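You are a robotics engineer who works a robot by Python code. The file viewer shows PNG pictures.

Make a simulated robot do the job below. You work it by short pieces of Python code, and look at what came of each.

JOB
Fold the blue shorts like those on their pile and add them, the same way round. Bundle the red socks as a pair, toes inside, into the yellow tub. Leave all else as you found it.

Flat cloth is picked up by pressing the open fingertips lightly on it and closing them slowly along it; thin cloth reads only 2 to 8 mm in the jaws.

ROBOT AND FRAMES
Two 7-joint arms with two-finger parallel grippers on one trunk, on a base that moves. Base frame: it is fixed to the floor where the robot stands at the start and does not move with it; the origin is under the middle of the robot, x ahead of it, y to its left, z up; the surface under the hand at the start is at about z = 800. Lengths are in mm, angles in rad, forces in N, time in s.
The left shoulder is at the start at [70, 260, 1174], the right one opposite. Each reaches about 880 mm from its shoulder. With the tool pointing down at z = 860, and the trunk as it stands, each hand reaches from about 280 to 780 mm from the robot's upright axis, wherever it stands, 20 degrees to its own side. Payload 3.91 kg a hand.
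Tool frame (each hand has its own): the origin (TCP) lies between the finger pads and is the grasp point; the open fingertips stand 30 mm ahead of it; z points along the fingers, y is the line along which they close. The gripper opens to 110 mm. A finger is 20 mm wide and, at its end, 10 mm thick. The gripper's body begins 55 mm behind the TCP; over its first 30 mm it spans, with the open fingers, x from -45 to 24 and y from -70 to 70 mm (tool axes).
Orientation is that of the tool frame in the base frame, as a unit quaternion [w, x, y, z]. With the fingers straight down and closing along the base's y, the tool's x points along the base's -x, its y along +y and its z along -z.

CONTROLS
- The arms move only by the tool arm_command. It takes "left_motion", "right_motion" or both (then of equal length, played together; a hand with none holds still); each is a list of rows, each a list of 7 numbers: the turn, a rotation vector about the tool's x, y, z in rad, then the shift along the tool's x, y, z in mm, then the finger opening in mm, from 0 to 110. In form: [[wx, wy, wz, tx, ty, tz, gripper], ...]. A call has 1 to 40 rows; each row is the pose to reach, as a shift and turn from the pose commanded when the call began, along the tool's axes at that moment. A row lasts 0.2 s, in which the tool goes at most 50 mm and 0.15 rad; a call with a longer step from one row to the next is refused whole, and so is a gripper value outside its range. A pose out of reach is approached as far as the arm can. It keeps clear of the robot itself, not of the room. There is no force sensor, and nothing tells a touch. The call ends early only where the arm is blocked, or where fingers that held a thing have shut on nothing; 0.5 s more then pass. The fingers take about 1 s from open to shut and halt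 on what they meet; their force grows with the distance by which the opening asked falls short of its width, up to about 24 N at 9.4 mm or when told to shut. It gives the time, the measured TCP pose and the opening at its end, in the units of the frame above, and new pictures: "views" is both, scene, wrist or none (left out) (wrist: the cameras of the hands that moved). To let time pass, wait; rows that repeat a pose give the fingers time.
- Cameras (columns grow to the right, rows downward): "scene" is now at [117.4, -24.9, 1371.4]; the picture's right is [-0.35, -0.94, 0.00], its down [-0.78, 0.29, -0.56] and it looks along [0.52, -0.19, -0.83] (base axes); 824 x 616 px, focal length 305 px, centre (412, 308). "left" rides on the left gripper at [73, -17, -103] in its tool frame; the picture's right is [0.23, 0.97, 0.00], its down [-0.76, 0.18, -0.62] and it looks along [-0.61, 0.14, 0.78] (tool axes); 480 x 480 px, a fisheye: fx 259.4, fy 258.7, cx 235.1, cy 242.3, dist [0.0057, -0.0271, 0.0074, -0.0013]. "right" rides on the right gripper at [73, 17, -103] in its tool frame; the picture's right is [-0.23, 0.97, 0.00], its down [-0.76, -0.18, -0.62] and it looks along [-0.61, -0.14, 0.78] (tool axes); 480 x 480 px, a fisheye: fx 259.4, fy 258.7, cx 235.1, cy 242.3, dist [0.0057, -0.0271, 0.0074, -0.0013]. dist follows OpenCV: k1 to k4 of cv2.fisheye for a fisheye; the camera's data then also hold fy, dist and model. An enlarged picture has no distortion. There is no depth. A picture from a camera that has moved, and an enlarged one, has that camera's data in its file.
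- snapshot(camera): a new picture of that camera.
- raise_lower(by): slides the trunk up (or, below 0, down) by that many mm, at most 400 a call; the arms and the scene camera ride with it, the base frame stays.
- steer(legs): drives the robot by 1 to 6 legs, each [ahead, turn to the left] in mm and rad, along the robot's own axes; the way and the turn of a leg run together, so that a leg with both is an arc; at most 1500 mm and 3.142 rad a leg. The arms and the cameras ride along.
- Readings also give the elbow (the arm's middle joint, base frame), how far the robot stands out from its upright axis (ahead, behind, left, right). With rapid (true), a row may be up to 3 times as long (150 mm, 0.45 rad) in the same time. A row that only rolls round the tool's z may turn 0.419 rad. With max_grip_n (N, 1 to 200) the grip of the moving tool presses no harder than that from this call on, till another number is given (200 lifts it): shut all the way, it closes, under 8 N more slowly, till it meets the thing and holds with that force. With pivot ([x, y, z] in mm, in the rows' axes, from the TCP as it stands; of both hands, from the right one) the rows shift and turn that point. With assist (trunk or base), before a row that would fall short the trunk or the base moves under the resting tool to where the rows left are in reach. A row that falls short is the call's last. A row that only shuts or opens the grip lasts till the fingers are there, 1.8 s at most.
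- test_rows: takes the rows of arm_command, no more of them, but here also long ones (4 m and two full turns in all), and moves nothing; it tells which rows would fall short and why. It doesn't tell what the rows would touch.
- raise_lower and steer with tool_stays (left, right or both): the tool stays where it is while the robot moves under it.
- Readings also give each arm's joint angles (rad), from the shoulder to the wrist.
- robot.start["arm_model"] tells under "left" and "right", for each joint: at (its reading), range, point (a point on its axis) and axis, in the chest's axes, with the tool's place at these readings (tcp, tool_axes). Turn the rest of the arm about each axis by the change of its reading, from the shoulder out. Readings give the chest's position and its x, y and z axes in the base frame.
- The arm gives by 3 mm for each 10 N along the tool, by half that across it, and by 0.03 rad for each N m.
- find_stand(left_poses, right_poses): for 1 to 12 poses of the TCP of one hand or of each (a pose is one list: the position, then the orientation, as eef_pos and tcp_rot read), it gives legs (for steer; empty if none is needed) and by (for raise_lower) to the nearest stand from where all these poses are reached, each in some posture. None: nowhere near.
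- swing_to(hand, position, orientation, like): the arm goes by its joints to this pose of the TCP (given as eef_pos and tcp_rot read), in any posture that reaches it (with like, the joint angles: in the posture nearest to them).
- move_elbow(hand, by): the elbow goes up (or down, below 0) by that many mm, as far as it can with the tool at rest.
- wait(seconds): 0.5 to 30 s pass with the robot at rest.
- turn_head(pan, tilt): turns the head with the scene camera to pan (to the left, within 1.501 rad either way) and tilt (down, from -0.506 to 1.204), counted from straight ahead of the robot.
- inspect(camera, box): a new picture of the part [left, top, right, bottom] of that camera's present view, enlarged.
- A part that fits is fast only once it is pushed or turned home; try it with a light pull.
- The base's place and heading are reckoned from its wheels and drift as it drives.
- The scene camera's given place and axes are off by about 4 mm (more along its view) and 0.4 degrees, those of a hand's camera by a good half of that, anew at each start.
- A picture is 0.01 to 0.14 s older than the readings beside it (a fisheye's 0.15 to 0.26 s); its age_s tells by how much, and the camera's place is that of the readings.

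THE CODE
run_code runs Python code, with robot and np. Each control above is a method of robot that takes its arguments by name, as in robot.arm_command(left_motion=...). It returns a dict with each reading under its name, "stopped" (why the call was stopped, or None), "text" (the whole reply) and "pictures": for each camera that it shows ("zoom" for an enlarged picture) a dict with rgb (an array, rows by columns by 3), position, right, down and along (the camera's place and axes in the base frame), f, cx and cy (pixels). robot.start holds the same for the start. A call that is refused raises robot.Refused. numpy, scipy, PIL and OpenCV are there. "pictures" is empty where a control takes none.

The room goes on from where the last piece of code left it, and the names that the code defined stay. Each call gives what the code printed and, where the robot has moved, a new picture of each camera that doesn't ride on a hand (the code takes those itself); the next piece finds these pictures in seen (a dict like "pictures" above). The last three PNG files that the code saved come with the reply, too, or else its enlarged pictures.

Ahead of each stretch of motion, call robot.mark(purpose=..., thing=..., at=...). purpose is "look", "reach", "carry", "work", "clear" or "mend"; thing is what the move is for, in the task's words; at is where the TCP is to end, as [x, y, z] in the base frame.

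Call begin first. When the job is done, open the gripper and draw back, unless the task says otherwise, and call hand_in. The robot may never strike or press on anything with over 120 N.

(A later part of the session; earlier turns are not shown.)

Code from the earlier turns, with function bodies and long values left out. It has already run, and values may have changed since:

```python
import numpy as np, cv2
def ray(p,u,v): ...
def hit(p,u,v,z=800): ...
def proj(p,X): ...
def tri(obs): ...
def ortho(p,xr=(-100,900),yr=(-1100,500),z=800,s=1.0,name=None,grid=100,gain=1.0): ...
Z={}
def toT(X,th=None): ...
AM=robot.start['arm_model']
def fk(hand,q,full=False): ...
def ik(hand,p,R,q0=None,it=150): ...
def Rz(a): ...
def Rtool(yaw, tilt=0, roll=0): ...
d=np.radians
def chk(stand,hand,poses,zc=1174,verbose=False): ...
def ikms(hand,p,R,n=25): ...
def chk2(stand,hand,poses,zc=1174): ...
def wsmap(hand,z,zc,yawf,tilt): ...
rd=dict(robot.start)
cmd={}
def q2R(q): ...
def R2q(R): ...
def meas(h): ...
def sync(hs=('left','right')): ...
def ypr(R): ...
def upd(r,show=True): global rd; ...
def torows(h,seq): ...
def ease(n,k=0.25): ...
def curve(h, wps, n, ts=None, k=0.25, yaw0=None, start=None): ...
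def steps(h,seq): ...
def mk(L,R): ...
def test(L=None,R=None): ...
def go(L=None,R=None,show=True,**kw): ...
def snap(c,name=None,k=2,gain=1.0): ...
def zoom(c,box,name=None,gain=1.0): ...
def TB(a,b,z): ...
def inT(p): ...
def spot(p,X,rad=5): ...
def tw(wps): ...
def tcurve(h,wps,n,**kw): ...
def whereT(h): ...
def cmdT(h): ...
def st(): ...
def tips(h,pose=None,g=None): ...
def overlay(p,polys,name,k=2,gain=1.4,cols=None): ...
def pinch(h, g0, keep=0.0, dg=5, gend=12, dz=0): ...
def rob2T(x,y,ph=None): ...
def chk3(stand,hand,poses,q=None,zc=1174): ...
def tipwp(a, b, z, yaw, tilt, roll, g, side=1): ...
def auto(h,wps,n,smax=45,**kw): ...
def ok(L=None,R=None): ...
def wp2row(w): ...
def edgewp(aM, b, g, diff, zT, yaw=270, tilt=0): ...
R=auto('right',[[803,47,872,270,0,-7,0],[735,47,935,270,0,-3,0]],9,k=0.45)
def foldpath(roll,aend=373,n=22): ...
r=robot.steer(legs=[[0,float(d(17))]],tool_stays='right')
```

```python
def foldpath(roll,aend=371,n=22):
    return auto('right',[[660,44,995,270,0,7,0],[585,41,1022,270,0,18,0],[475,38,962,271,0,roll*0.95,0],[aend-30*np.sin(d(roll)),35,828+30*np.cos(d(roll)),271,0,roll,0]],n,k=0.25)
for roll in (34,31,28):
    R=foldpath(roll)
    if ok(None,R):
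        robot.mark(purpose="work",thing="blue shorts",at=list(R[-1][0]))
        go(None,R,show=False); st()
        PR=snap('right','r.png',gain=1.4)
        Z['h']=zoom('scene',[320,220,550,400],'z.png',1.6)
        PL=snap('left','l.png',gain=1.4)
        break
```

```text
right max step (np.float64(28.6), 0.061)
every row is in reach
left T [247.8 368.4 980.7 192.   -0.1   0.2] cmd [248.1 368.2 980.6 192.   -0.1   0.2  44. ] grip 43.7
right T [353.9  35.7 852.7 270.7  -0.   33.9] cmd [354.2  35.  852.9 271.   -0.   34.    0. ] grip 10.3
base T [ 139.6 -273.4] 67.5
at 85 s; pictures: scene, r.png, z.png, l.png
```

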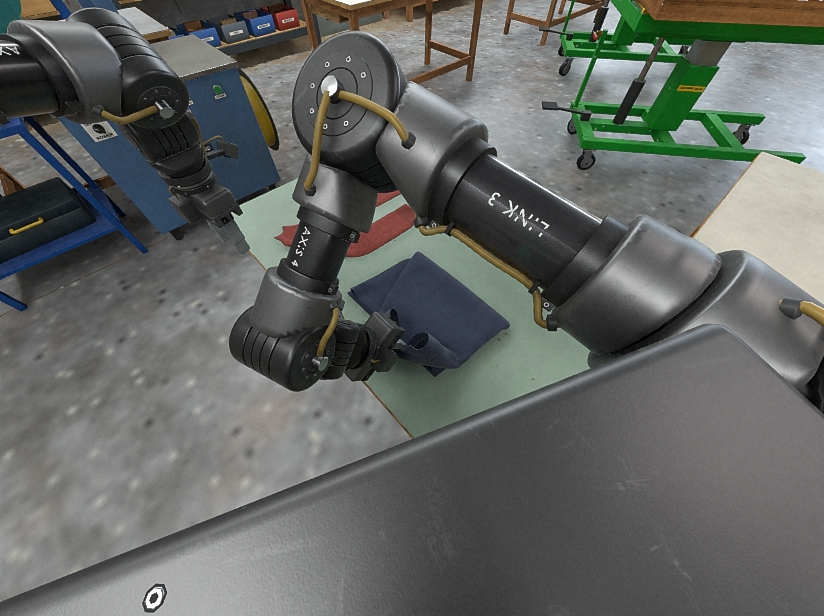

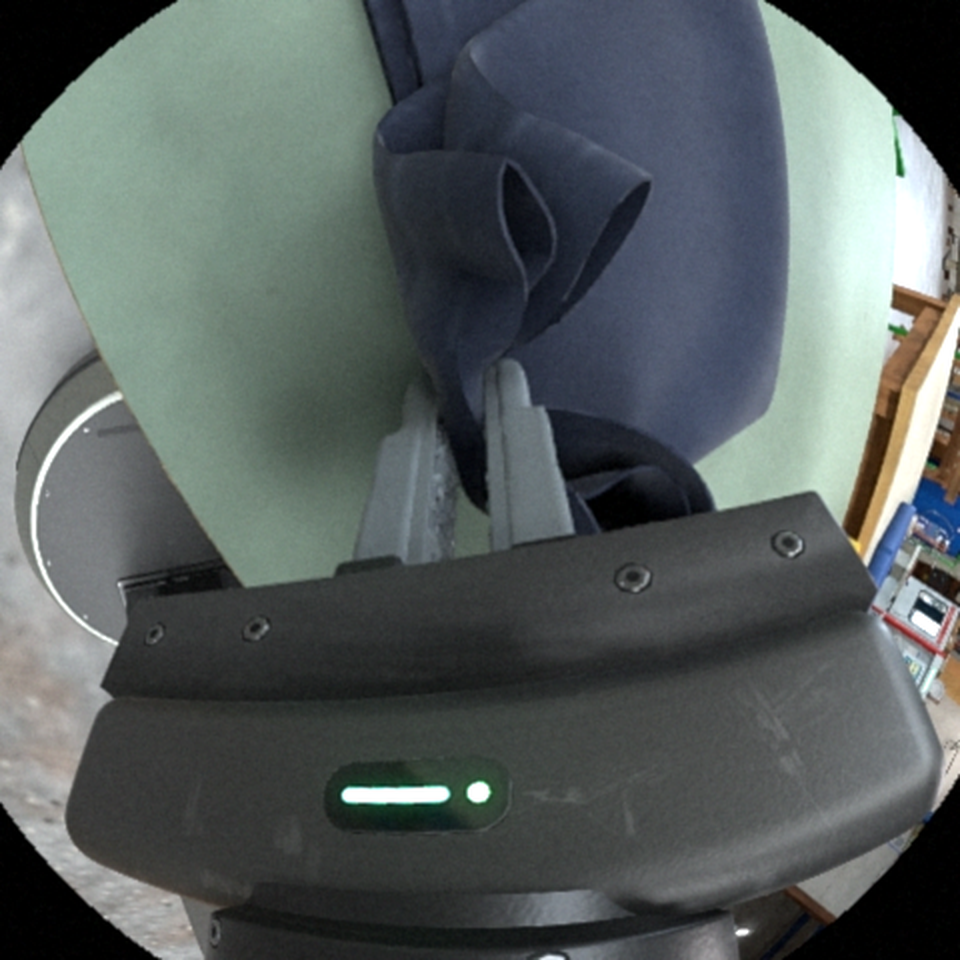

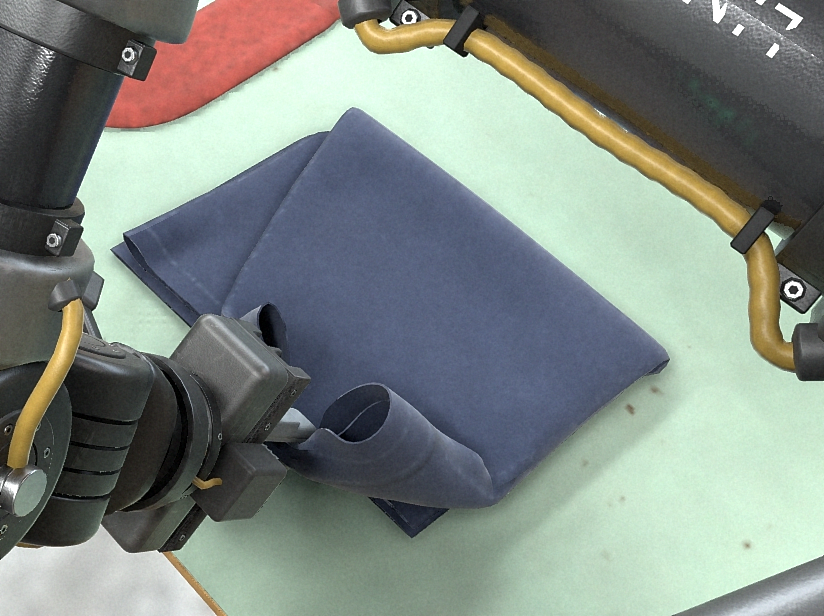

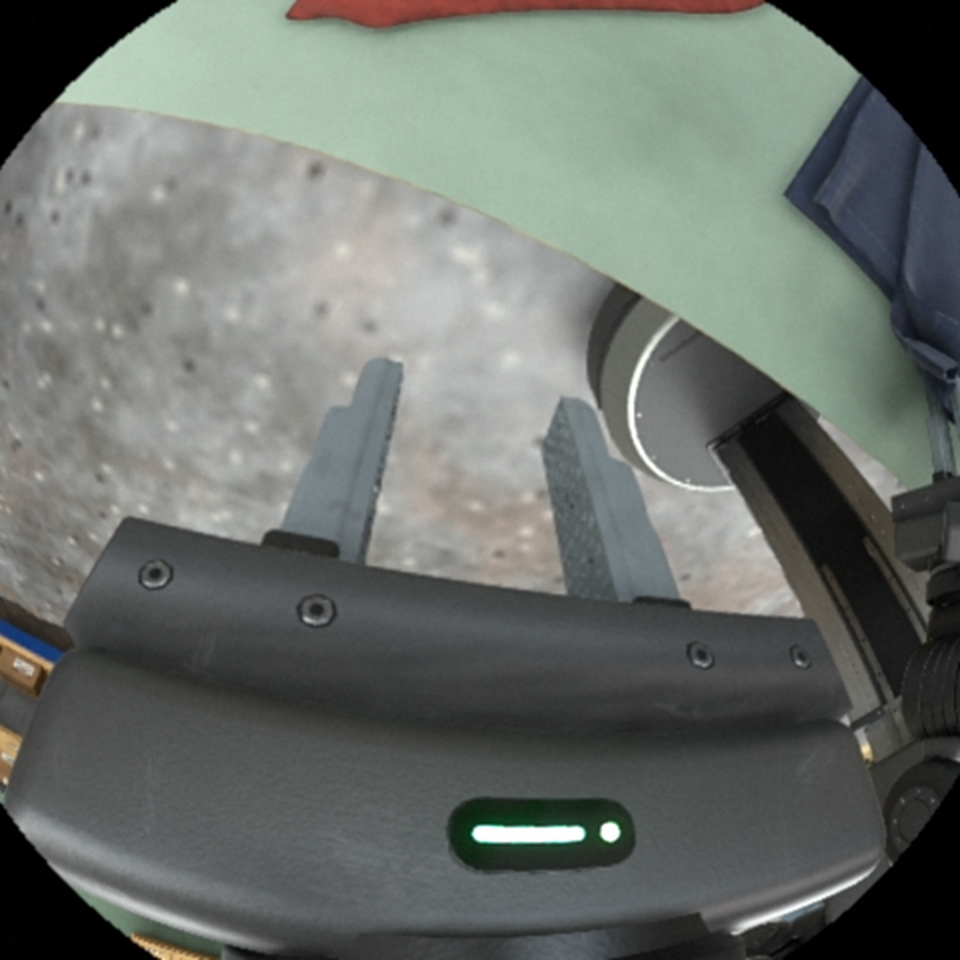

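```python
ortho(inT(Z['h']),xr=(280,680),yr=(-150,300),z=815,s=2,name='o.png',gain=1.6,grid=50);
```

```text
at 85 s; pictures: o.png
```

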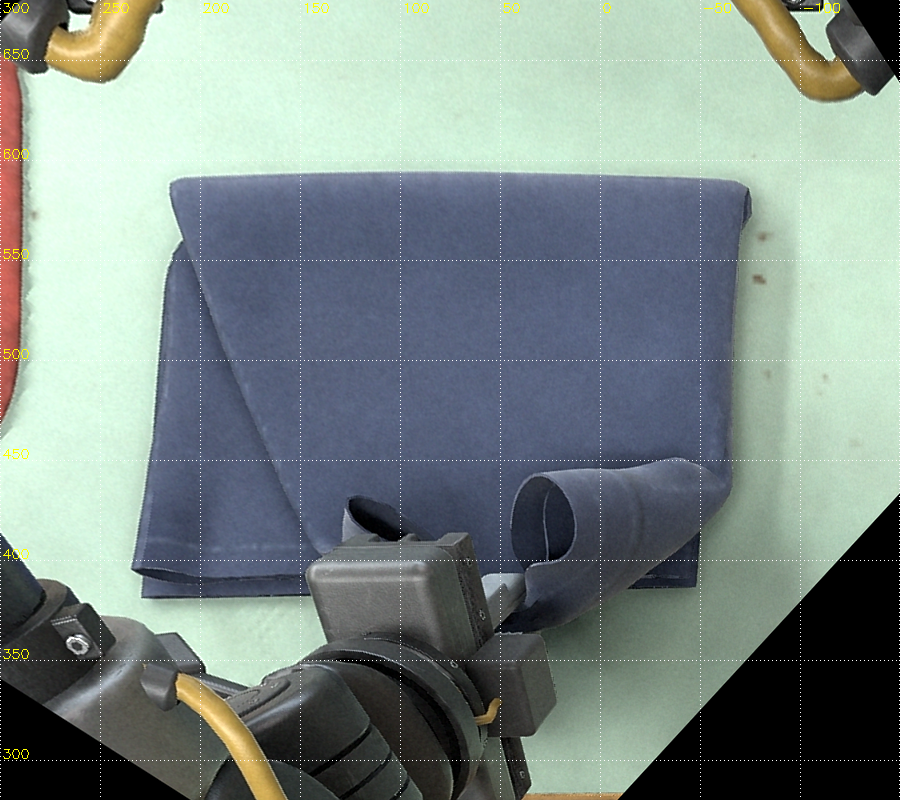

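```python
cmd['right'][2]=11
R=auto('right',[tipwp(374,35,832,271,0,22,24),tipwp(364,35,828,271,0,6,46),tipwp(335,33,820,271,0,0,46),tipwp(305,30,817,271,0,0,46),[280,10,900,271,0,0,46]],17,k=0.12,ts=[0.15,0.36,0.58,0.76,1])
R=[(p,M,max(g,15)) for p,M,g in R]
print([round(s[2]) for s in R]); print([round(min(t[:,2].min() for t in tips('right',s[:2],s[2]))) for s in R])
if ok(None,R):
    robot.mark(purpose="clear",thing="blue shorts",at=list(R[-1][0]))
    go(None,R,show=False); st()
    PR=snap('right','r.png',gain=1.4)
    Z['h']=zoom('scene',[320,220,550,400],'z.png',1.6)
```

```text
[15, 18, 24, 31, 40, 46, 46, 46, 46, 46, 46, 46, 46, 46, 46, 46, 46]
[819, 819, 819, 819, 820, 822, 823, 822, 821, 820, 818, 817, 818, 827, 843, 862, 870]
right max step (np.float64(19.9), 0.096)
every row is in reach
left T [247.8 368.4 980.5 192.   -0.1   0.2] cmd [248.1 368.2 980.6 192.   -0.1   0.2  44. ] grip 43.7
right T [279.8  10.9 899.4 270.9   0.1   0.2] cmd [280.  10. 900. 271.  -0.   0.  46.] grip 45.6
base T [ 139.6 -273.4] 67.5
at 89 s; pictures: scene, r.png, z.png
```

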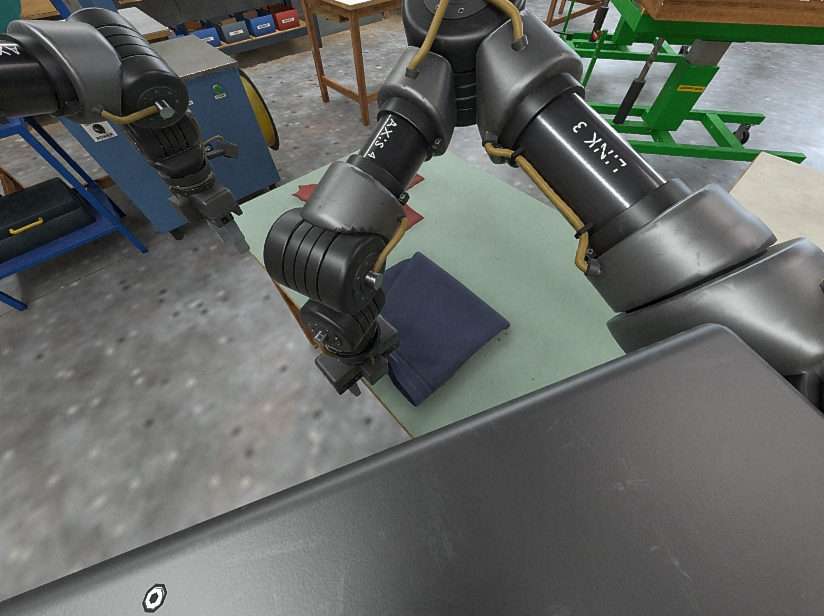

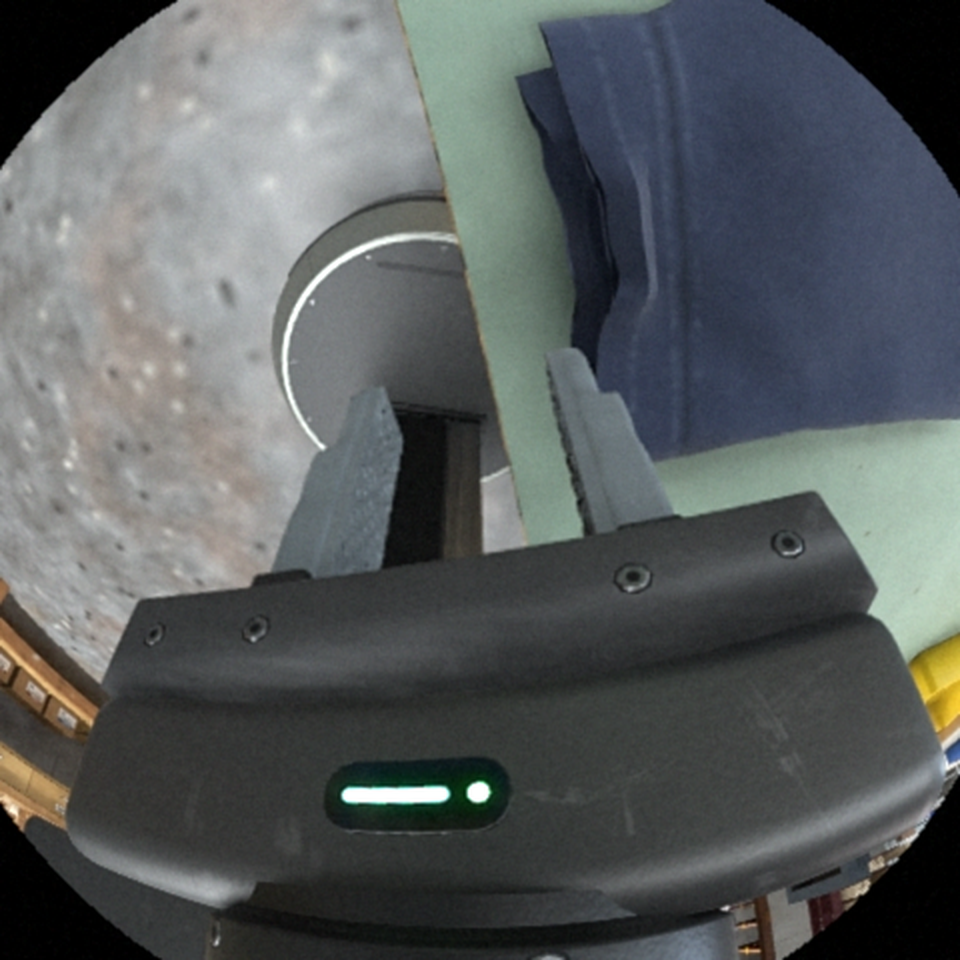

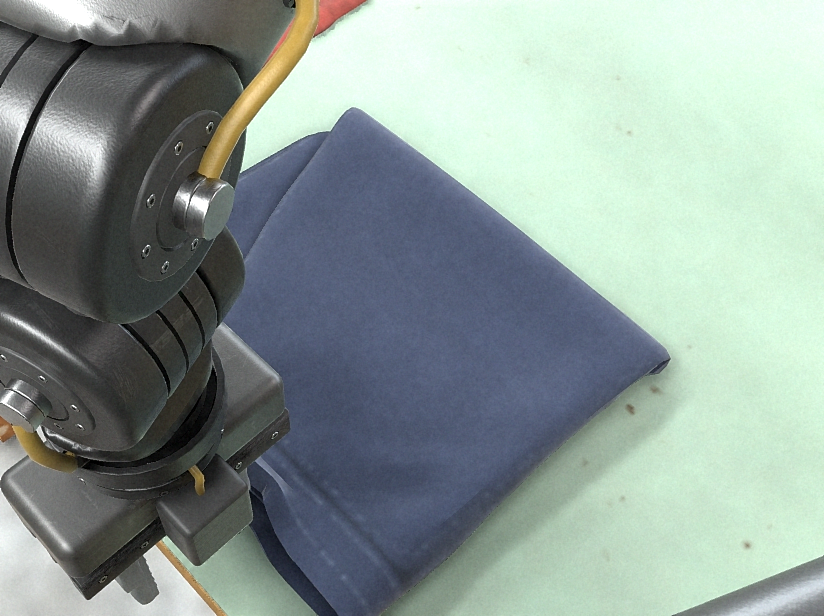

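```python
for ph in (38,42):
    s=(140,-273,d(ph)); print('pick',ph)
    chk3(s,'right',[[575,-22,900,270,0,-10],[555,-22,838,270,0,-18],[480,-22,950,270,0,-10],[400,-22,1040,270,0,0],[360,-22,1120,270,0,0]])
    chk3(s,'left',[[575,168,900,270,0,-10],[555,168,838,270,0,-18],[480,168,950,270,0,-10],[400,168,1040,270,0,0],[360,168,1120,270,0,0]])
for ph in (-48,-52):
    s=(140,-273,d(ph)); print('lay',ph)
    chk3(s,'right',[[395,-465,1115,180,0,0],[395,-600,1010,180,0,-10],[395,-735,875,180,0,-18],[395,-795,880,180,0,0]])
    chk3(s,'left',[[585,-465,1115,180,0,0],[585,-600,1010,180,0,-10],[585,-735,875,180,0,-18],[585,-795,880,180,0,0]])
```

```text
pick 38
   right [575, -22, 900, 270, 0, -10] [497. -70.] 0 [ 1.84  0.17 -2.07  1.68 -0.99  0.36 -0.96] [ 438. -299.   85.]
   right [555, -22, 838, 270, 0, -18] [482. -58.] 0 [ 1.69  0.18 -2.09  1.6  -0.91  0.37 -1.02] [ 446. -300.   29.]
   right [480, -22, 950, 270, 0, -10] [422. -12.] 0 [ 1.91  0.09 -1.91  1.89 -1.04  0.34 -0.65] [ 431. -267.  117.]
   right [400, -22, 1040, 270, 0, 0] [359.  38.] 0 [ 2.15 -0.09 -1.71  1.99 -1.14  0.44 -0.34] [ 386. -195.  200.]
   right [360, -22, 1120, 270, 0, 0] [328.  62.] 0 [ 2.31 -0.12 -1.57  1.92 -1.18  0.64 -0.31] [ 346. -185.  250.]
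   left [575, 168, 900, 270, 0, -10] [614.  80.] 0 [ 1.7  -0.19 -2.18  0.71 -1.43  0.59  0.19] [436. 164.  29.]
   left [555, 168, 838, 270, 0, -18] [599.  92.] 3 [ 1.57 -0.31 -2.53  0.55 -1.36  0.86  0.16] [424. 126. -26.]
   left [480, 168, 950, 270, 0, -10] [539. 138.] 0 [ 1.85  0.18 -1.95  1.47 -1.43  0.4   0.57] [436. 299.  92.]
   left [400, 168, 1040, 270, 0, 0] [476. 187.] 0 [ 2.03  0.48 -1.77  1.98 -1.43  0.37  0.82] [386. 410. 148.]
   left [360, 168, 1120, 270, 0, 0] [445. 212.] 0 [ 2.27  0.55 -1.81  2.05 -1.43  0.58  0.81] [335. 432. 211.]
pick 42
   right [575, -22, 900, 270, 0, -10] [ 491. -105.] 0 [ 1.84  0.27 -2.07  1.77 -1.    0.32 -0.91] [ 432. -335.   85.]
   right [555, -22, 838, 270, 0, -18] [476. -91.] 0 [ 1.69  0.28 -2.09  1.69 -0.91  0.32 -0.98] [ 440. -338.   29.]
   right [480, -22, 950, 270, 0, -10] [421. -41.] 0 [ 1.91  0.18 -1.91  1.97 -1.04  0.31 -0.59] [ 429. -298.  118.]
   right [400, -22, 1040, 270, 0, 0] [361.  13.] 0 [ 2.15 -0.03 -1.72  2.06 -1.14  0.43 -0.27] [ 388. -219.  202.]
   right [360, -22, 1120, 270, 0, 0] [331.  39.] 0 [ 2.31 -0.06 -1.59  1.98 -1.17  0.64 -0.24] [ 348. -208.  253.]
   left [575, 168, 900, 270, 0, -10] [618.  37.] 0 [ 1.71 -0.36 -2.49  0.6  -1.26  0.89  0.23] [417. 109.  23.]
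   left [555, 168, 838, 270, 0, -18] [603.  50.] 17 [ 1.6  -0.36 -2.53  0.61 -1.27  0.85  0.23] [418. 110. -16.]
   left [480, 168, 950, 270, 0, -10] [548. 100.] 0 [ 1.84  0.07 -1.96  1.35 -1.43  0.43  0.49] [438. 256.  91.]
   left [400, 168, 1040, 270, 0, 0] [488. 154.] 0 [ 2.01  0.39 -1.76  1.89 -1.43  0.38  0.75] [400. 377. 148.]
   left [360, 168, 1120, 270, 0, 0] [459. 181.] 0 [ 2.23  0.46 -1.79  1.97 -1.43  0.58  0.75] [351. 402. 212.]
lay -48
   right [395, -465, 1115, 180, 0, 0] [313.  61.] 0 [ 2.32 -0.12 -1.56  1.97 -1.15  0.63 -0.18] [ 343. -184.  252.]
   right [395, -600, 1010, 180, 0, -10] [414. -29.] 0 [ 2.02  0.17 -1.83  1.97 -1.07  0.43 -0.54] [ 413. -295.  158.]
   right [395, -735, 875, 180, 0, -18] [ 514. -120.] 0 [ 1.76  0.31 -2.08  1.59 -0.97  0.45 -1.09] [ 435. -350.   53.]
   right [395, -795, 880, 180, 0, 0] [ 559. -160.] 0 [ 1.83  0.26 -2.17  1.59 -1.03  0.24 -1.09] [ 434. -333.   79.]
   left [585, -465, 1115, 180, 0, 0] [440. 202.] 0 [ 2.24  0.53 -1.78  2.06 -1.43  0.57  0.78] [341. 426. 207.]
   left [585, -600, 1010, 180, 0, -10] [541. 112.] 0 [ 1.99  0.09 -2.    1.43 -1.42  0.56  0.5 ] [422. 267. 143.]
   left [585, -735, 875, 180, 0, -18] [641.  22.] 46 [ 1.69 -0.36 -2.53  0.65 -1.2   0.9   0.3 ] [418. 110.  15.]
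   left [585, -795, 880, 180, 0, 0] [686. -19.] 26 [ 1.67 -0.36 -2.53  0.56 -0.9   0.83  0.48] [418. 110.   9.]
lay -52
   right [395, -465, 1115, 180, 0, 0] [308.  83.] 0 [ 2.32 -0.18 -1.56  1.91 -1.15  0.64 -0.25] [ 338. -163.  251.]
   right [395, -600, 1010, 180, 0, -10] [415.  -0.] 0 [ 2.03  0.09 -1.83  1.9  -1.06  0.46 -0.6 ] [ 414. -264.  160.]
   right [395, -735, 875, 180, 0, -18] [521. -83.] 0 [ 1.76  0.2  -2.1   1.5  -0.95  0.51 -1.13] [ 442. -309.   55.]
   right [395, -795, 880, 180, 0, 0] [ 568. -120.] 0 [ 1.83  0.15 -2.19  1.5  -1.    0.3  -1.13] [ 439. -292.   80.]
   left [585, -465, 1115, 180, 0, 0] [425. 232.] 0 [ 2.28  0.62 -1.8   2.14 -1.43  0.58  0.83] [322. 455. 206.]
   left [585, -600, 1010, 180, 0, -10] [532. 149.] 0 [ 2.    0.2  -2.    1.54 -1.41  0.53  0.58] [417. 307. 146.]
   left [585, -735, 875, 180, 0, -18] [638.  66.] 43 [ 1.62 -0.35 -2.53  0.5  -1.39  0.96  0.14] [420. 113.  -7.]
   left [585, -795, 880, 180, 0, 0] [685.  29.] 12 [ 1.6  -0.36 -2.53  0.36 -1.09  0.88  0.29] [418. 110. -16.]
at 89 s; pictures: none, as the robot has not moved
```

```python
def errs(stand,hand,poses,q=None,zc=1174):
    a0,b0,ph=stand; q=rd[hand+'_joint angles'] if q is None else q; out=[]
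    rg=np.array(AM[hand]['range'])
    for w in poses:
        p=Rz(-ph)@np.array([w[0]-a0,w[1]-b0,w[2]-zc]); R=Rz(-ph)@Rtool(*d(w[3:6]))
        q,e1,e2=ik(hand,p,R,q,it=250); out.append(int(round(e1+100*e2)))
    return out
for ph in (30,33,36):
    s=(140,-273,d(ph)); print('pick',ph,
    errs(s,'right',[[575,-22,900,270,0,-10],[555,-22,838,270,0,-14],[480,-22,950,270,0,-5],[400,-22,1040,270,0,0],[370,-22,1120,270,0,0]]),
    errs(s,'left',[[575,165,900,270,0,-10],[575,165,838,270,0,-10],[555,165,838,270,0,-14],[480,165,950,270,0,-5],[400,165,1040,270,0,0],[370,165,1120,270,0,0]]))
for b0 in (-273,-310,-340):
  for ph in (-46,-50,-54,-58):
    s=(140,b0,d(ph)); print('lay',b0,ph,
    errs(s,'right',[[395,-470,1115,180,0,0],[395,-600,1010,180,0,-5],[395,-735,875,180,0,-12],[395,-795,880,180,0,0]]),
    errs(s,'left',[[582,-470,1115,180,0,0],[582,-600,1010,180,0,-5],[582,-735,875,180,0,-12],[582,-795,880,180,0,0]]))
```

```text
pick 30 [0, 0, 0, 0, 0] [0, 0, 0, 0, 0, 0]
pick 33 [0, 0, 0, 0, 0] [0, 0, 0, 0, 0, 0]
pick 36 [0, 0, 0, 0, 0] [0, 0, 0, 0, 0, 0]
lay -273 -46 [0, 0, 0, 0] [0, 0, 34, 36]
lay -273 -50 [0, 0, 0, 0] [0, 0, 18, 18]
lay -273 -54 [0, 0, 0, 0] [0, 0, 5, 4]
lay -273 -58 [0, 0, 0, 0] [0, 0, 0, 0]
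lay -310 -46 [0, 0, 0, 0] [0, 0, 9, 9]
lay -310 -50 [0, 0, 0, 0] [0, 0, 0, 0]
lay -310 -54 [0, 0, 0, 0] [0, 0, 0, 0]
lay -310 -58 [0, 0, 0, 0] [0, 0, 0, 0]
lay -340 -46 [0, 0, 0, 0] [0, 0, 0, 0]
lay -340 -50 [0, 0, 0, 0] [0, 0, 0, 0]
lay -340 -54 [0, 0, 0, 0] [0, 0, 0, 0]
lay -340 -58 [0, 0, 0, 0] [0, 0, 0, 0]
at 89 s; pictures: none, as the robot has not moved
```

```python
robot.mark(purpose="reach",thing="blue shorts",at=list(TB(572,165,885)))
r=robot.steer(legs=[[0,float(d(-33.5))]]); upd(r,False); sync(); st()
S7=r['pictures']['scene']
PL=snap('left','l.png',gain=1.4)
ortho(inT(S7),xr=(280,680),yr=(-150,300),z=818,s=2,name='o.png',gain=1.6,grid=50);
```

```text
left T [582.8 205.  980.  158.7  -0.1   0.2] cmd [582.8 205.  980.  158.7  -0.1   0.2  44. ] grip 43.7
right T [ 413.6 -111.1  900.1  237.6    0.1    0.2] cmd [ 413.6 -111.1  900.1  237.6    0.1    0.2   46. ] grip 45.6
base T [ 141.  -274.6] 34.1
at 91 s; pictures: scene, l.png, o.png
```

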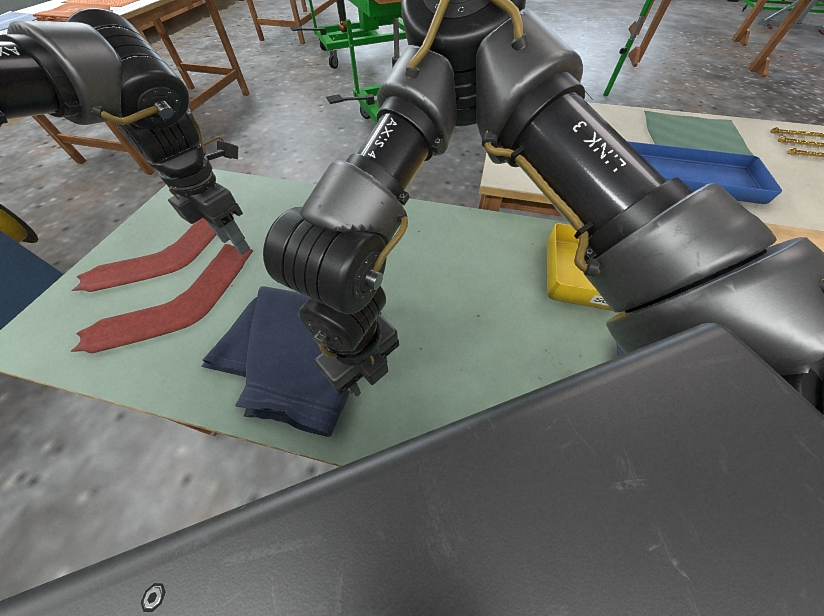

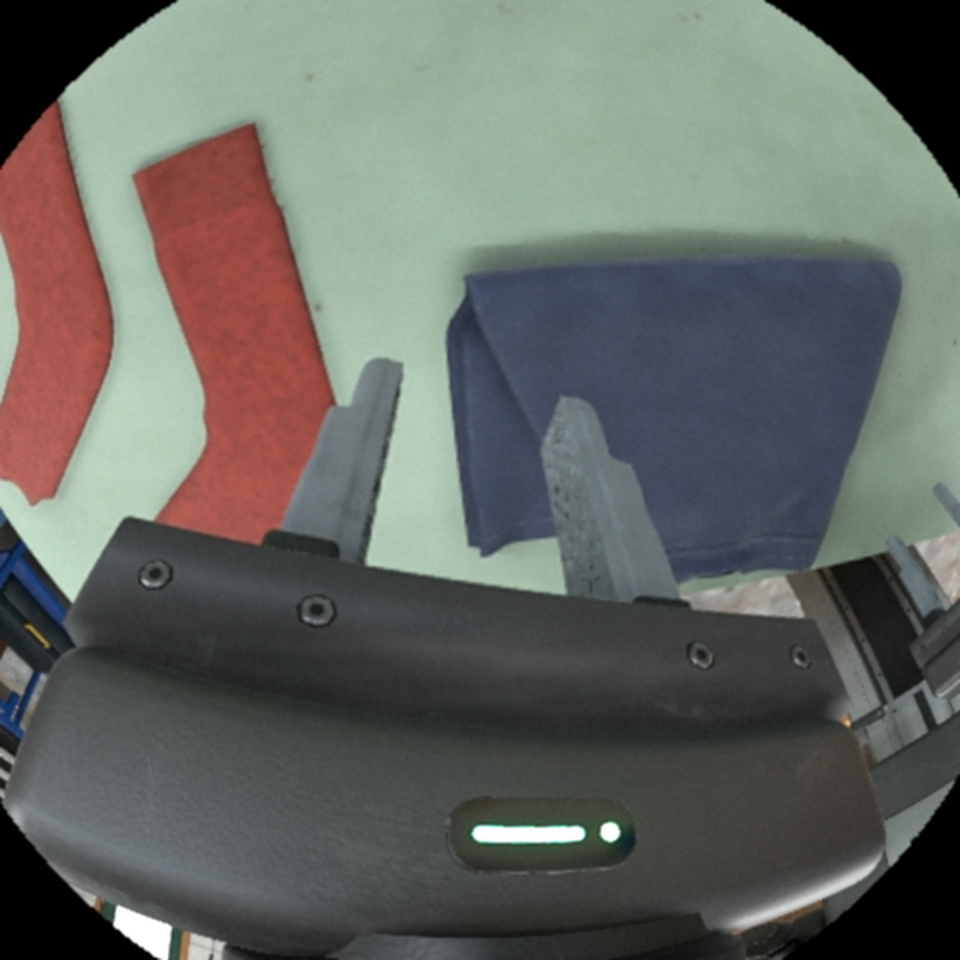

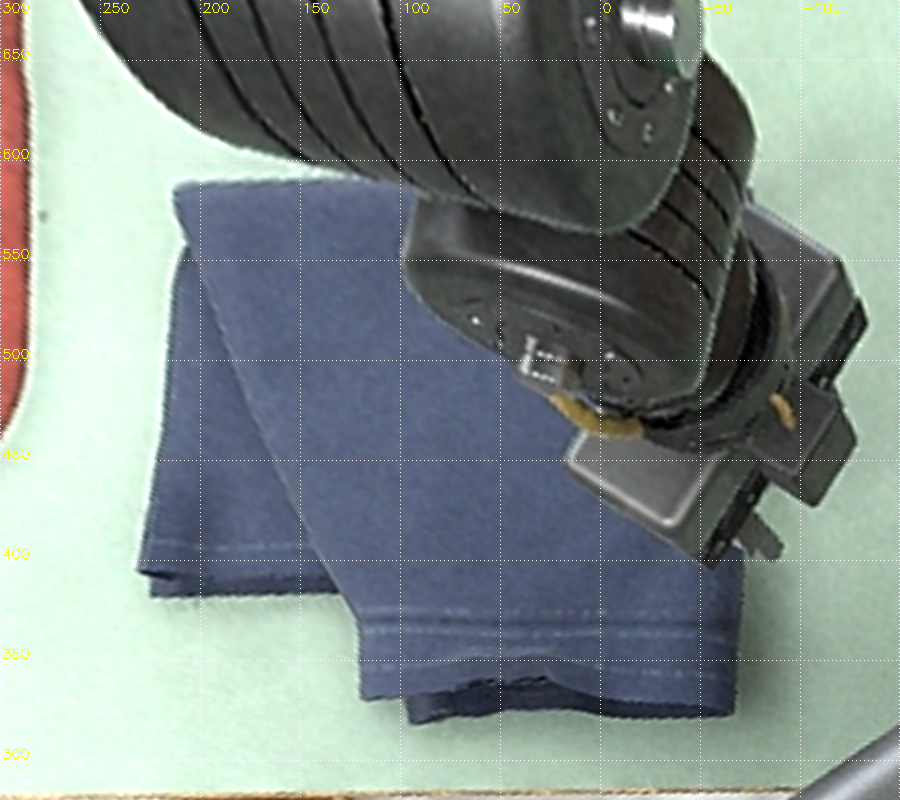

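```python
print([toT(hit(PL,u/2,v/2,814)) for u,v in [(468,275),(560,266),(700,258),(850,258),(898,268)]])
def foldwp(aM,b,g,zM,rho): return tipwp(aM,b,zM,270,0,-rho,g,side=-1)
wl=foldwp(538,163,60,856,10); wr=foldwp(538,-22,60,856,10)
L=auto('left',[[575,180,935,222,0,-5,56],wl],14,k=0.15,ts=[0.55,1])
R=tcurve('right',[[510,-58,915,258,0,-6,56],wr],len(L),k=0.4,ts=[0.55,1])
if ok(L,R):
    robot.mark(purpose="reach",thing="blue shorts",at=list(L[-1][0]))
    go(L,R,show=False); st()
    def landing2(h,z):
        T=tips(h); dz=z-min(t[:,2].min() for t in T); return T+[t+[0,0,dz] for t in T]
    PR=snap('right'); overlay(PR,landing2('right',801),'r.png')
    PL=snap('left'); overlay(PL,landing2('left',801),'l.png')
```

```text
[array([583.89, 204.52]), array([583.14, 155.95]), array([583.64,  76.39]), array([587.32, -33.02]), array([584.12, -80.54])]
left max step (np.float64(9.6), 0.144)
right max step (np.float64(17.2), 0.058)
every row is in reach
left T [573.  162.8 880.9 270.    0.1  -9.9] cmd [572.8 163.  880.3 270.   -0.  -10.   60. ] grip 58.5
right T [573.3 -22.5 880.4 269.8   0.1 -10. ] cmd [572.8 -22.  880.3 270.   -0.  -10.   60. ] grip 59.7
base T [ 141.  -274.6] 34.1
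at 95 s; pictures: scene, r.png, l.png
```

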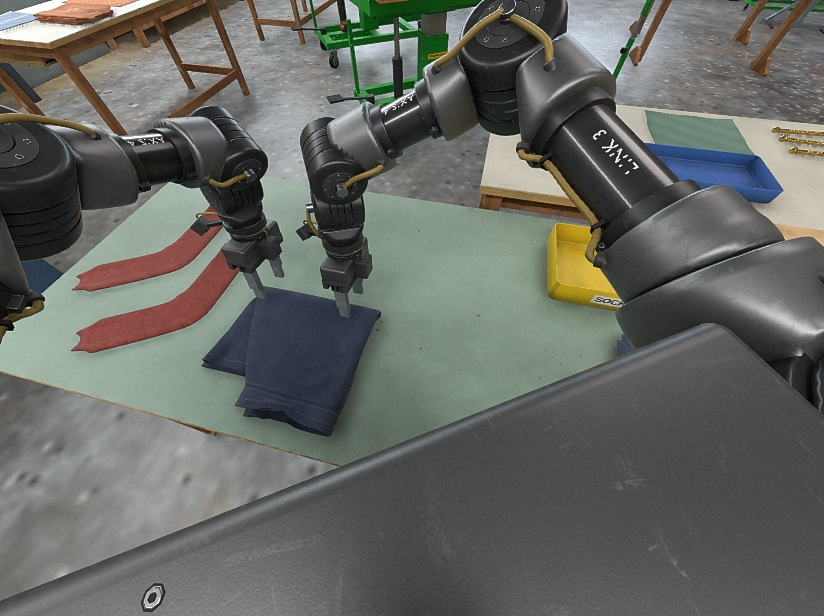

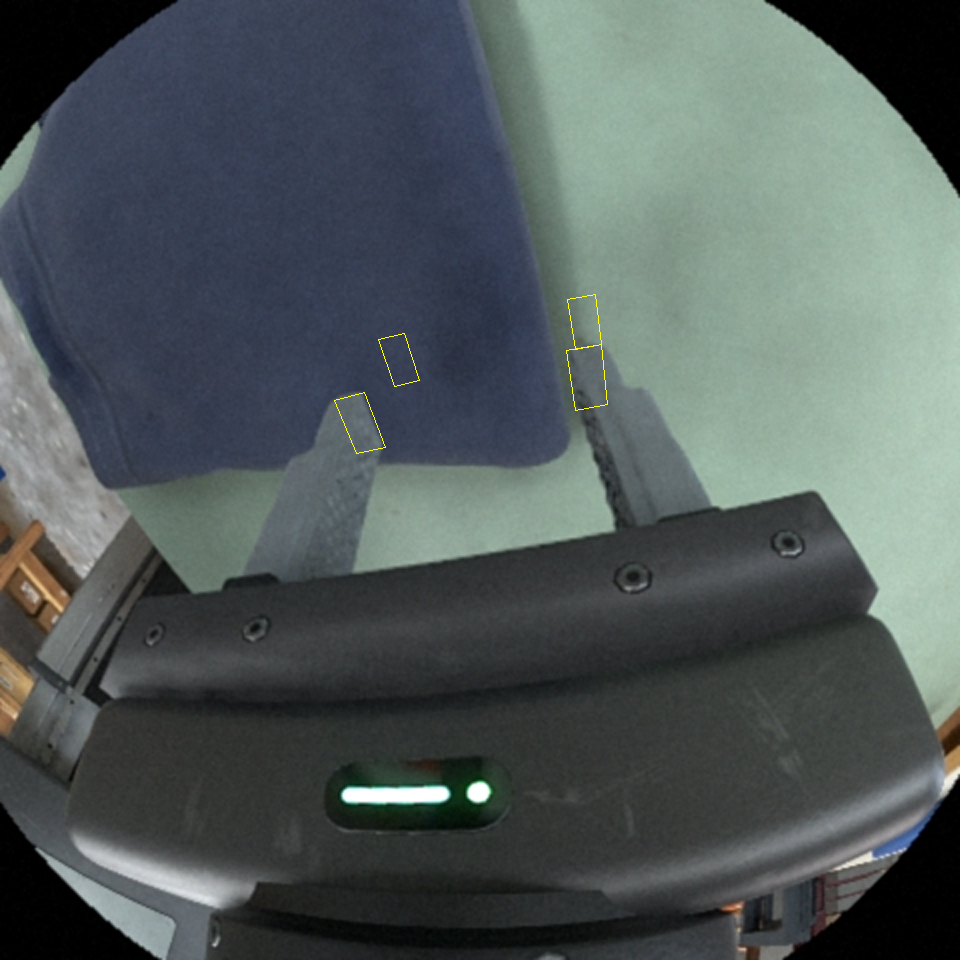

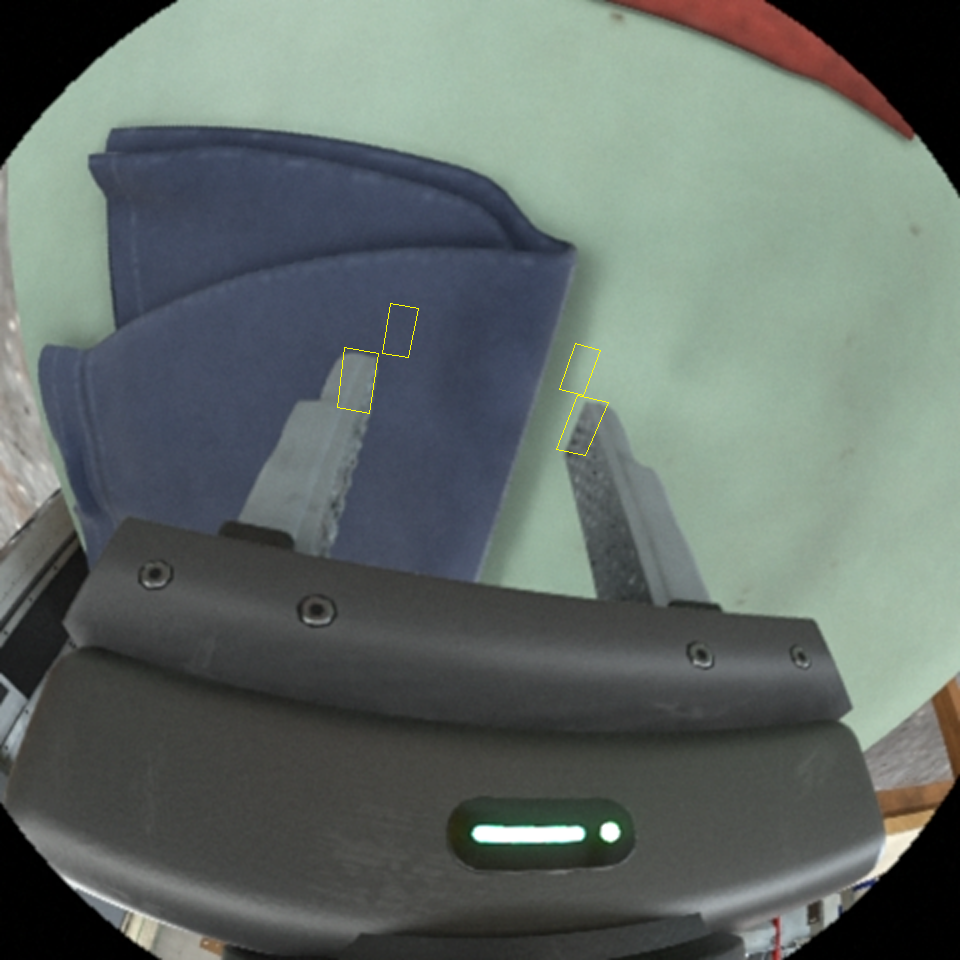

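```python
L=auto('left',[foldwp(539,163,60,810.5,10)],7,k=0.5); R=tcurve('right',[foldwp(540,-22,60,810.5,10)],len(L),k=0.5)
if ok(L,R):
    robot.mark(purpose="reach",thing="blue shorts",at=list(L[-1][0]))
    go(L,R,show=False); st()
    for h in ('left','right'): print([t[:,2].round(1) for t in tips(h)])
    PR=snap('right','r.png',gain=1.4,k=1.5); PL=snap('left','l.png',gain=1.4,k=1.5)
```

```text
left max step (np.float64(10.1), 0.0)
right max step (np.float64(10.1), 0.0)
every row is in reach
left T [573.7 162.4 836.6 269.8   0.   -9.8] cmd [573.8 163.  834.8 270.   -0.  -10.   60. ] grip 58.5
right T [575.1 -21.9 836.2 269.8   0.1  -9.9] cmd [574.8 -22.  834.8 270.   -0.  -10.   60. ] grip 59.7
base T [ 141.  -274.6] 34.1
[array([802.1, 802.1, 800.3, 800.4]), array([812. , 812. , 813.7, 813.7])]
[array([801.6, 801.5, 799.8, 799.8]), array([811.8, 811.7, 813.4, 813.5])]
at 97 s; pictures: scene, r.png, l.png
```

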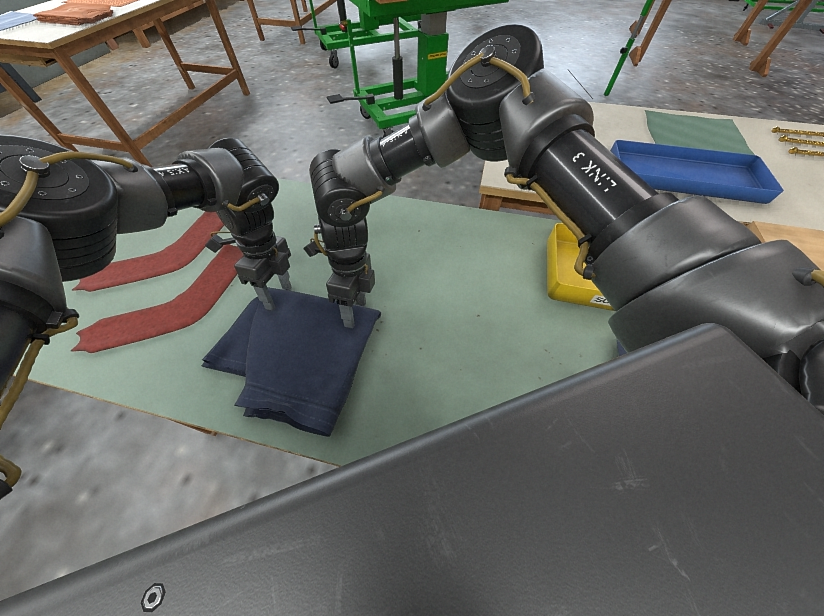

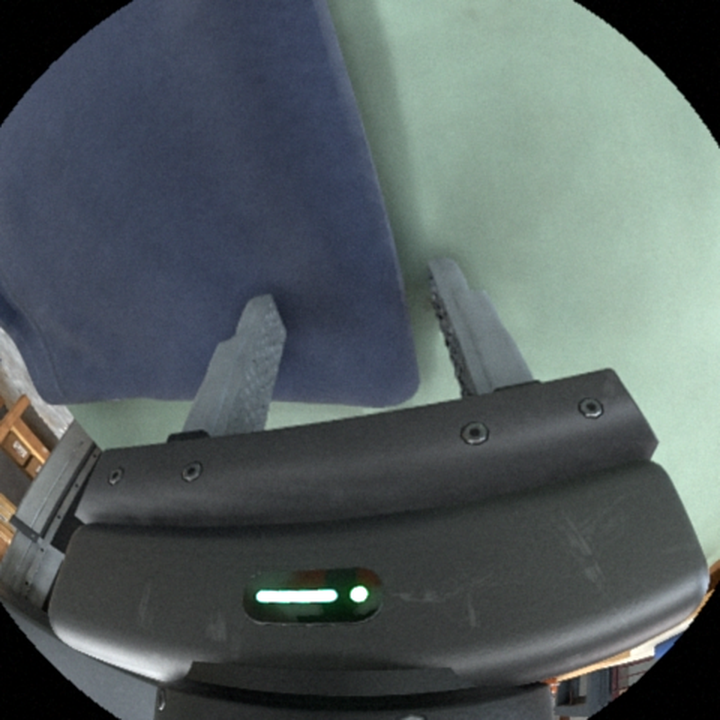

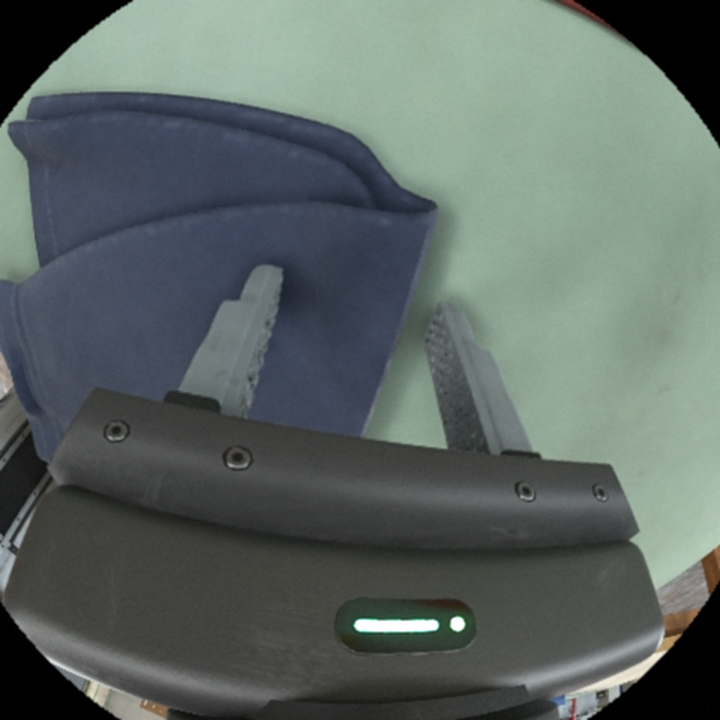

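```python
L=[];R=[]
for g,rho in [(54,10.3),(49,10.8),(44,11.3),(39,11.8),(34,12.4),(29,13),(24,13.5)]:
    L.append(wp2row(foldwp(539,163,g,809.8,rho))); R.append(wp2row(foldwp(540,-22,g,809.8,rho)))
for S,a,b in ((L,539,163),(R,540,-22)):
    e=wp2row(foldwp(a,b,18,810,14)); S+=[(e[0],e[1],0)]*2
if ok(L,R):
    robot.mark(purpose="reach",thing="blue shorts",at=list(L[-1][0]))
    go(L,R,show=False); st()
    for h in ('left','right'): print([t[:,2].round(1) for t in tips(h)])
    PR=snap('right','r.png',gain=1.4); PL=snap('left','l.png',gain=1.4)
    zoom('scene',[195,260,415,440],'z.png',1.6)
```

```text
left max step (np.float64(2.8), 0.01)
right max step (np.float64(2.8), 0.01)
every row is in reach
left T [555.8 161.8 840.  270.1  -0.1 -14. ] cmd [555.  163.  836.9 270.   -0.  -14.    0. ] grip 10.6
right T [555.9 -22.  839.4 270.   -0.1 -14.4] cmd [556.  -22.  836.9 270.   -0.  -14.    0. ] grip 16.0
base T [ 141.  -274.6] 34.1
[array([809.6, 809.6, 807.2, 807.2]), array([812.2, 812.2, 814.6, 814.6])]
[array([808.3, 808.4, 805.9, 805.9]), array([812.3, 812.3, 814.8, 814.8])]
at 99 s; pictures: scene, r.png, l.png, z.png
```

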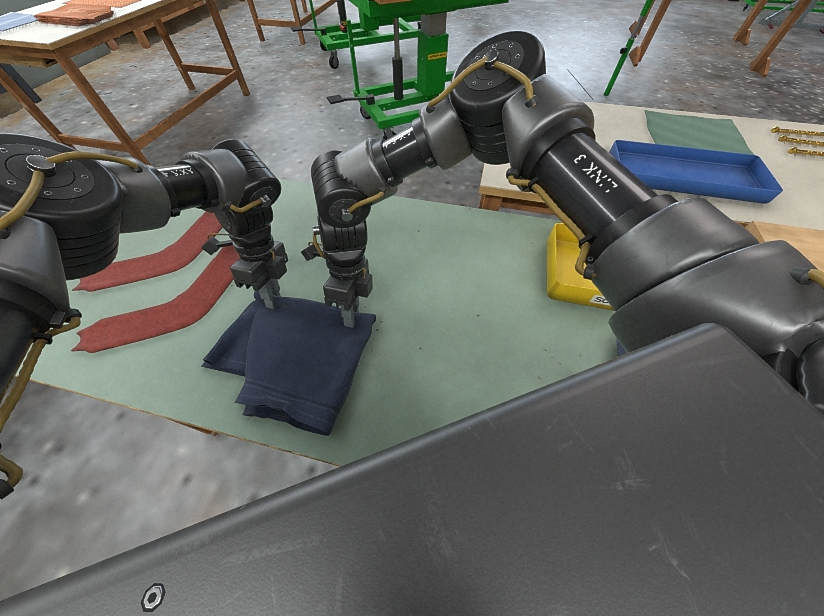

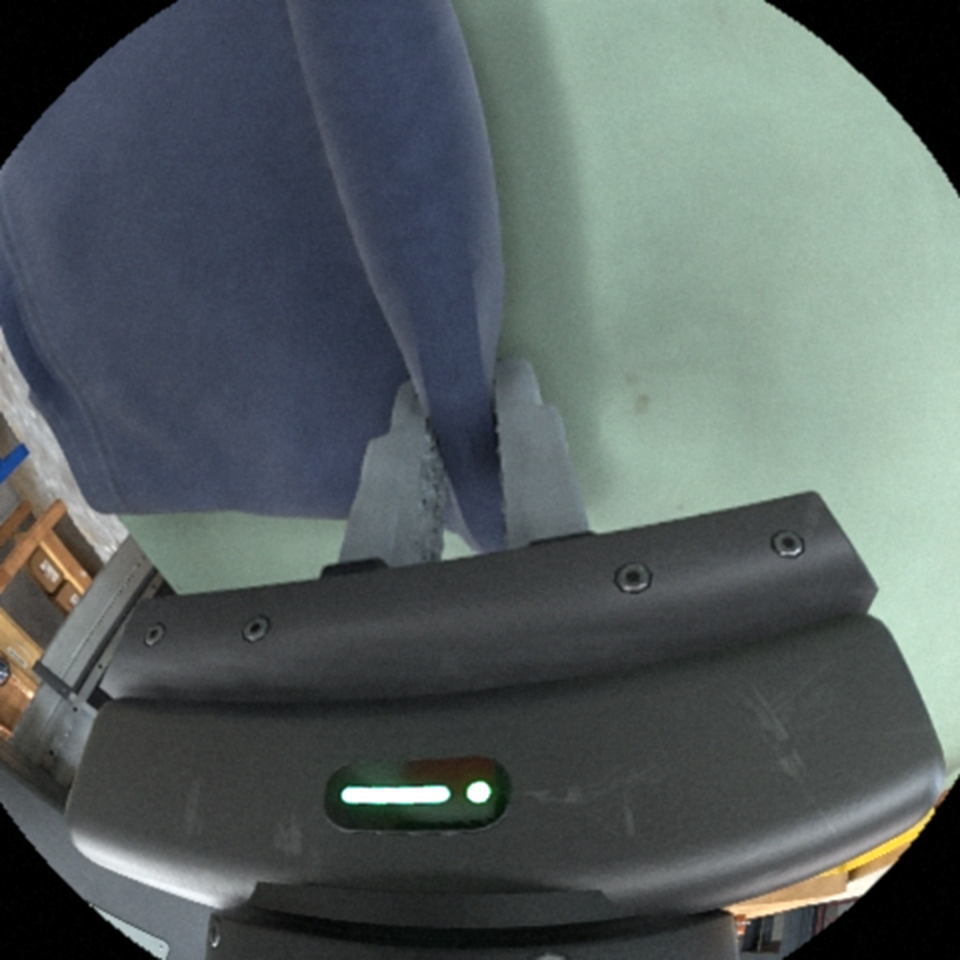

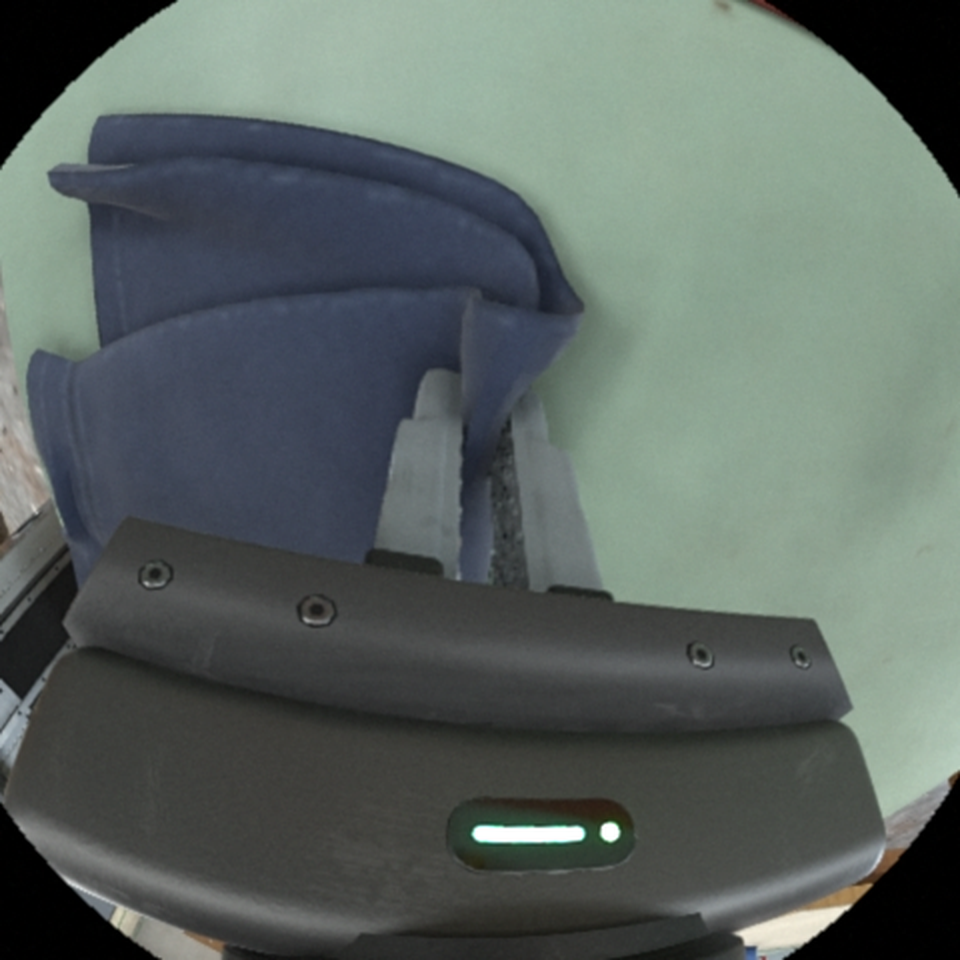

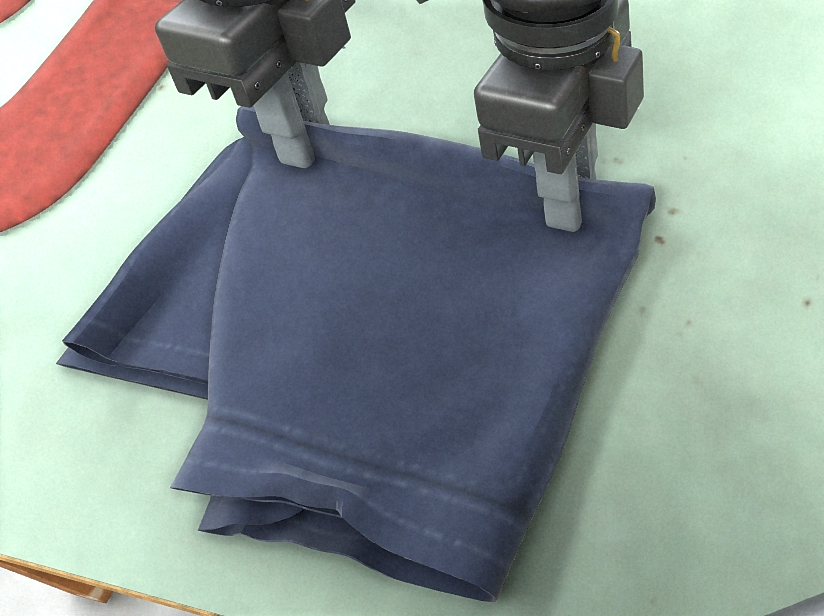

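```python
L=auto('left',[[535,163,880,270,0,-10,0],[475,163,950,270,0,-4,0]],9,k=0.45); R=tcurve('right',[[536,-22,880,270,0,-10,0],[476,-22,950,270,0,-4,0]],len(L),k=0.45)
if ok(L,R):
    robot.mark(purpose="carry",thing="blue shorts",at=list(L[-1][0]))
    go(L,R,show=False); st()
    PR=snap('right','r.png',gain=1.5); PL=snap('left','l.png',gain=1.5)
    zoom('scene',[170,240,430,450],'z.png',1.6)
```

```text
left max step (np.float64(22.8), 0.029)
right max step (np.float64(22.8), 0.029)
every row is in reach
left T [475.1 162.8 950.  269.8   0.3  -4.1] cmd [475. 163. 950. 270.  -0.  -4.   0.] grip 9.5
right T [476.3 -21.8 950.  269.9   0.1  -4.1] cmd [476. -22. 950. 270.  -0.  -4.   0.] grip 16.0
base T [ 141.  -274.6] 34.1
at 102 s; pictures: scene, r.png, l.png, z.png
```

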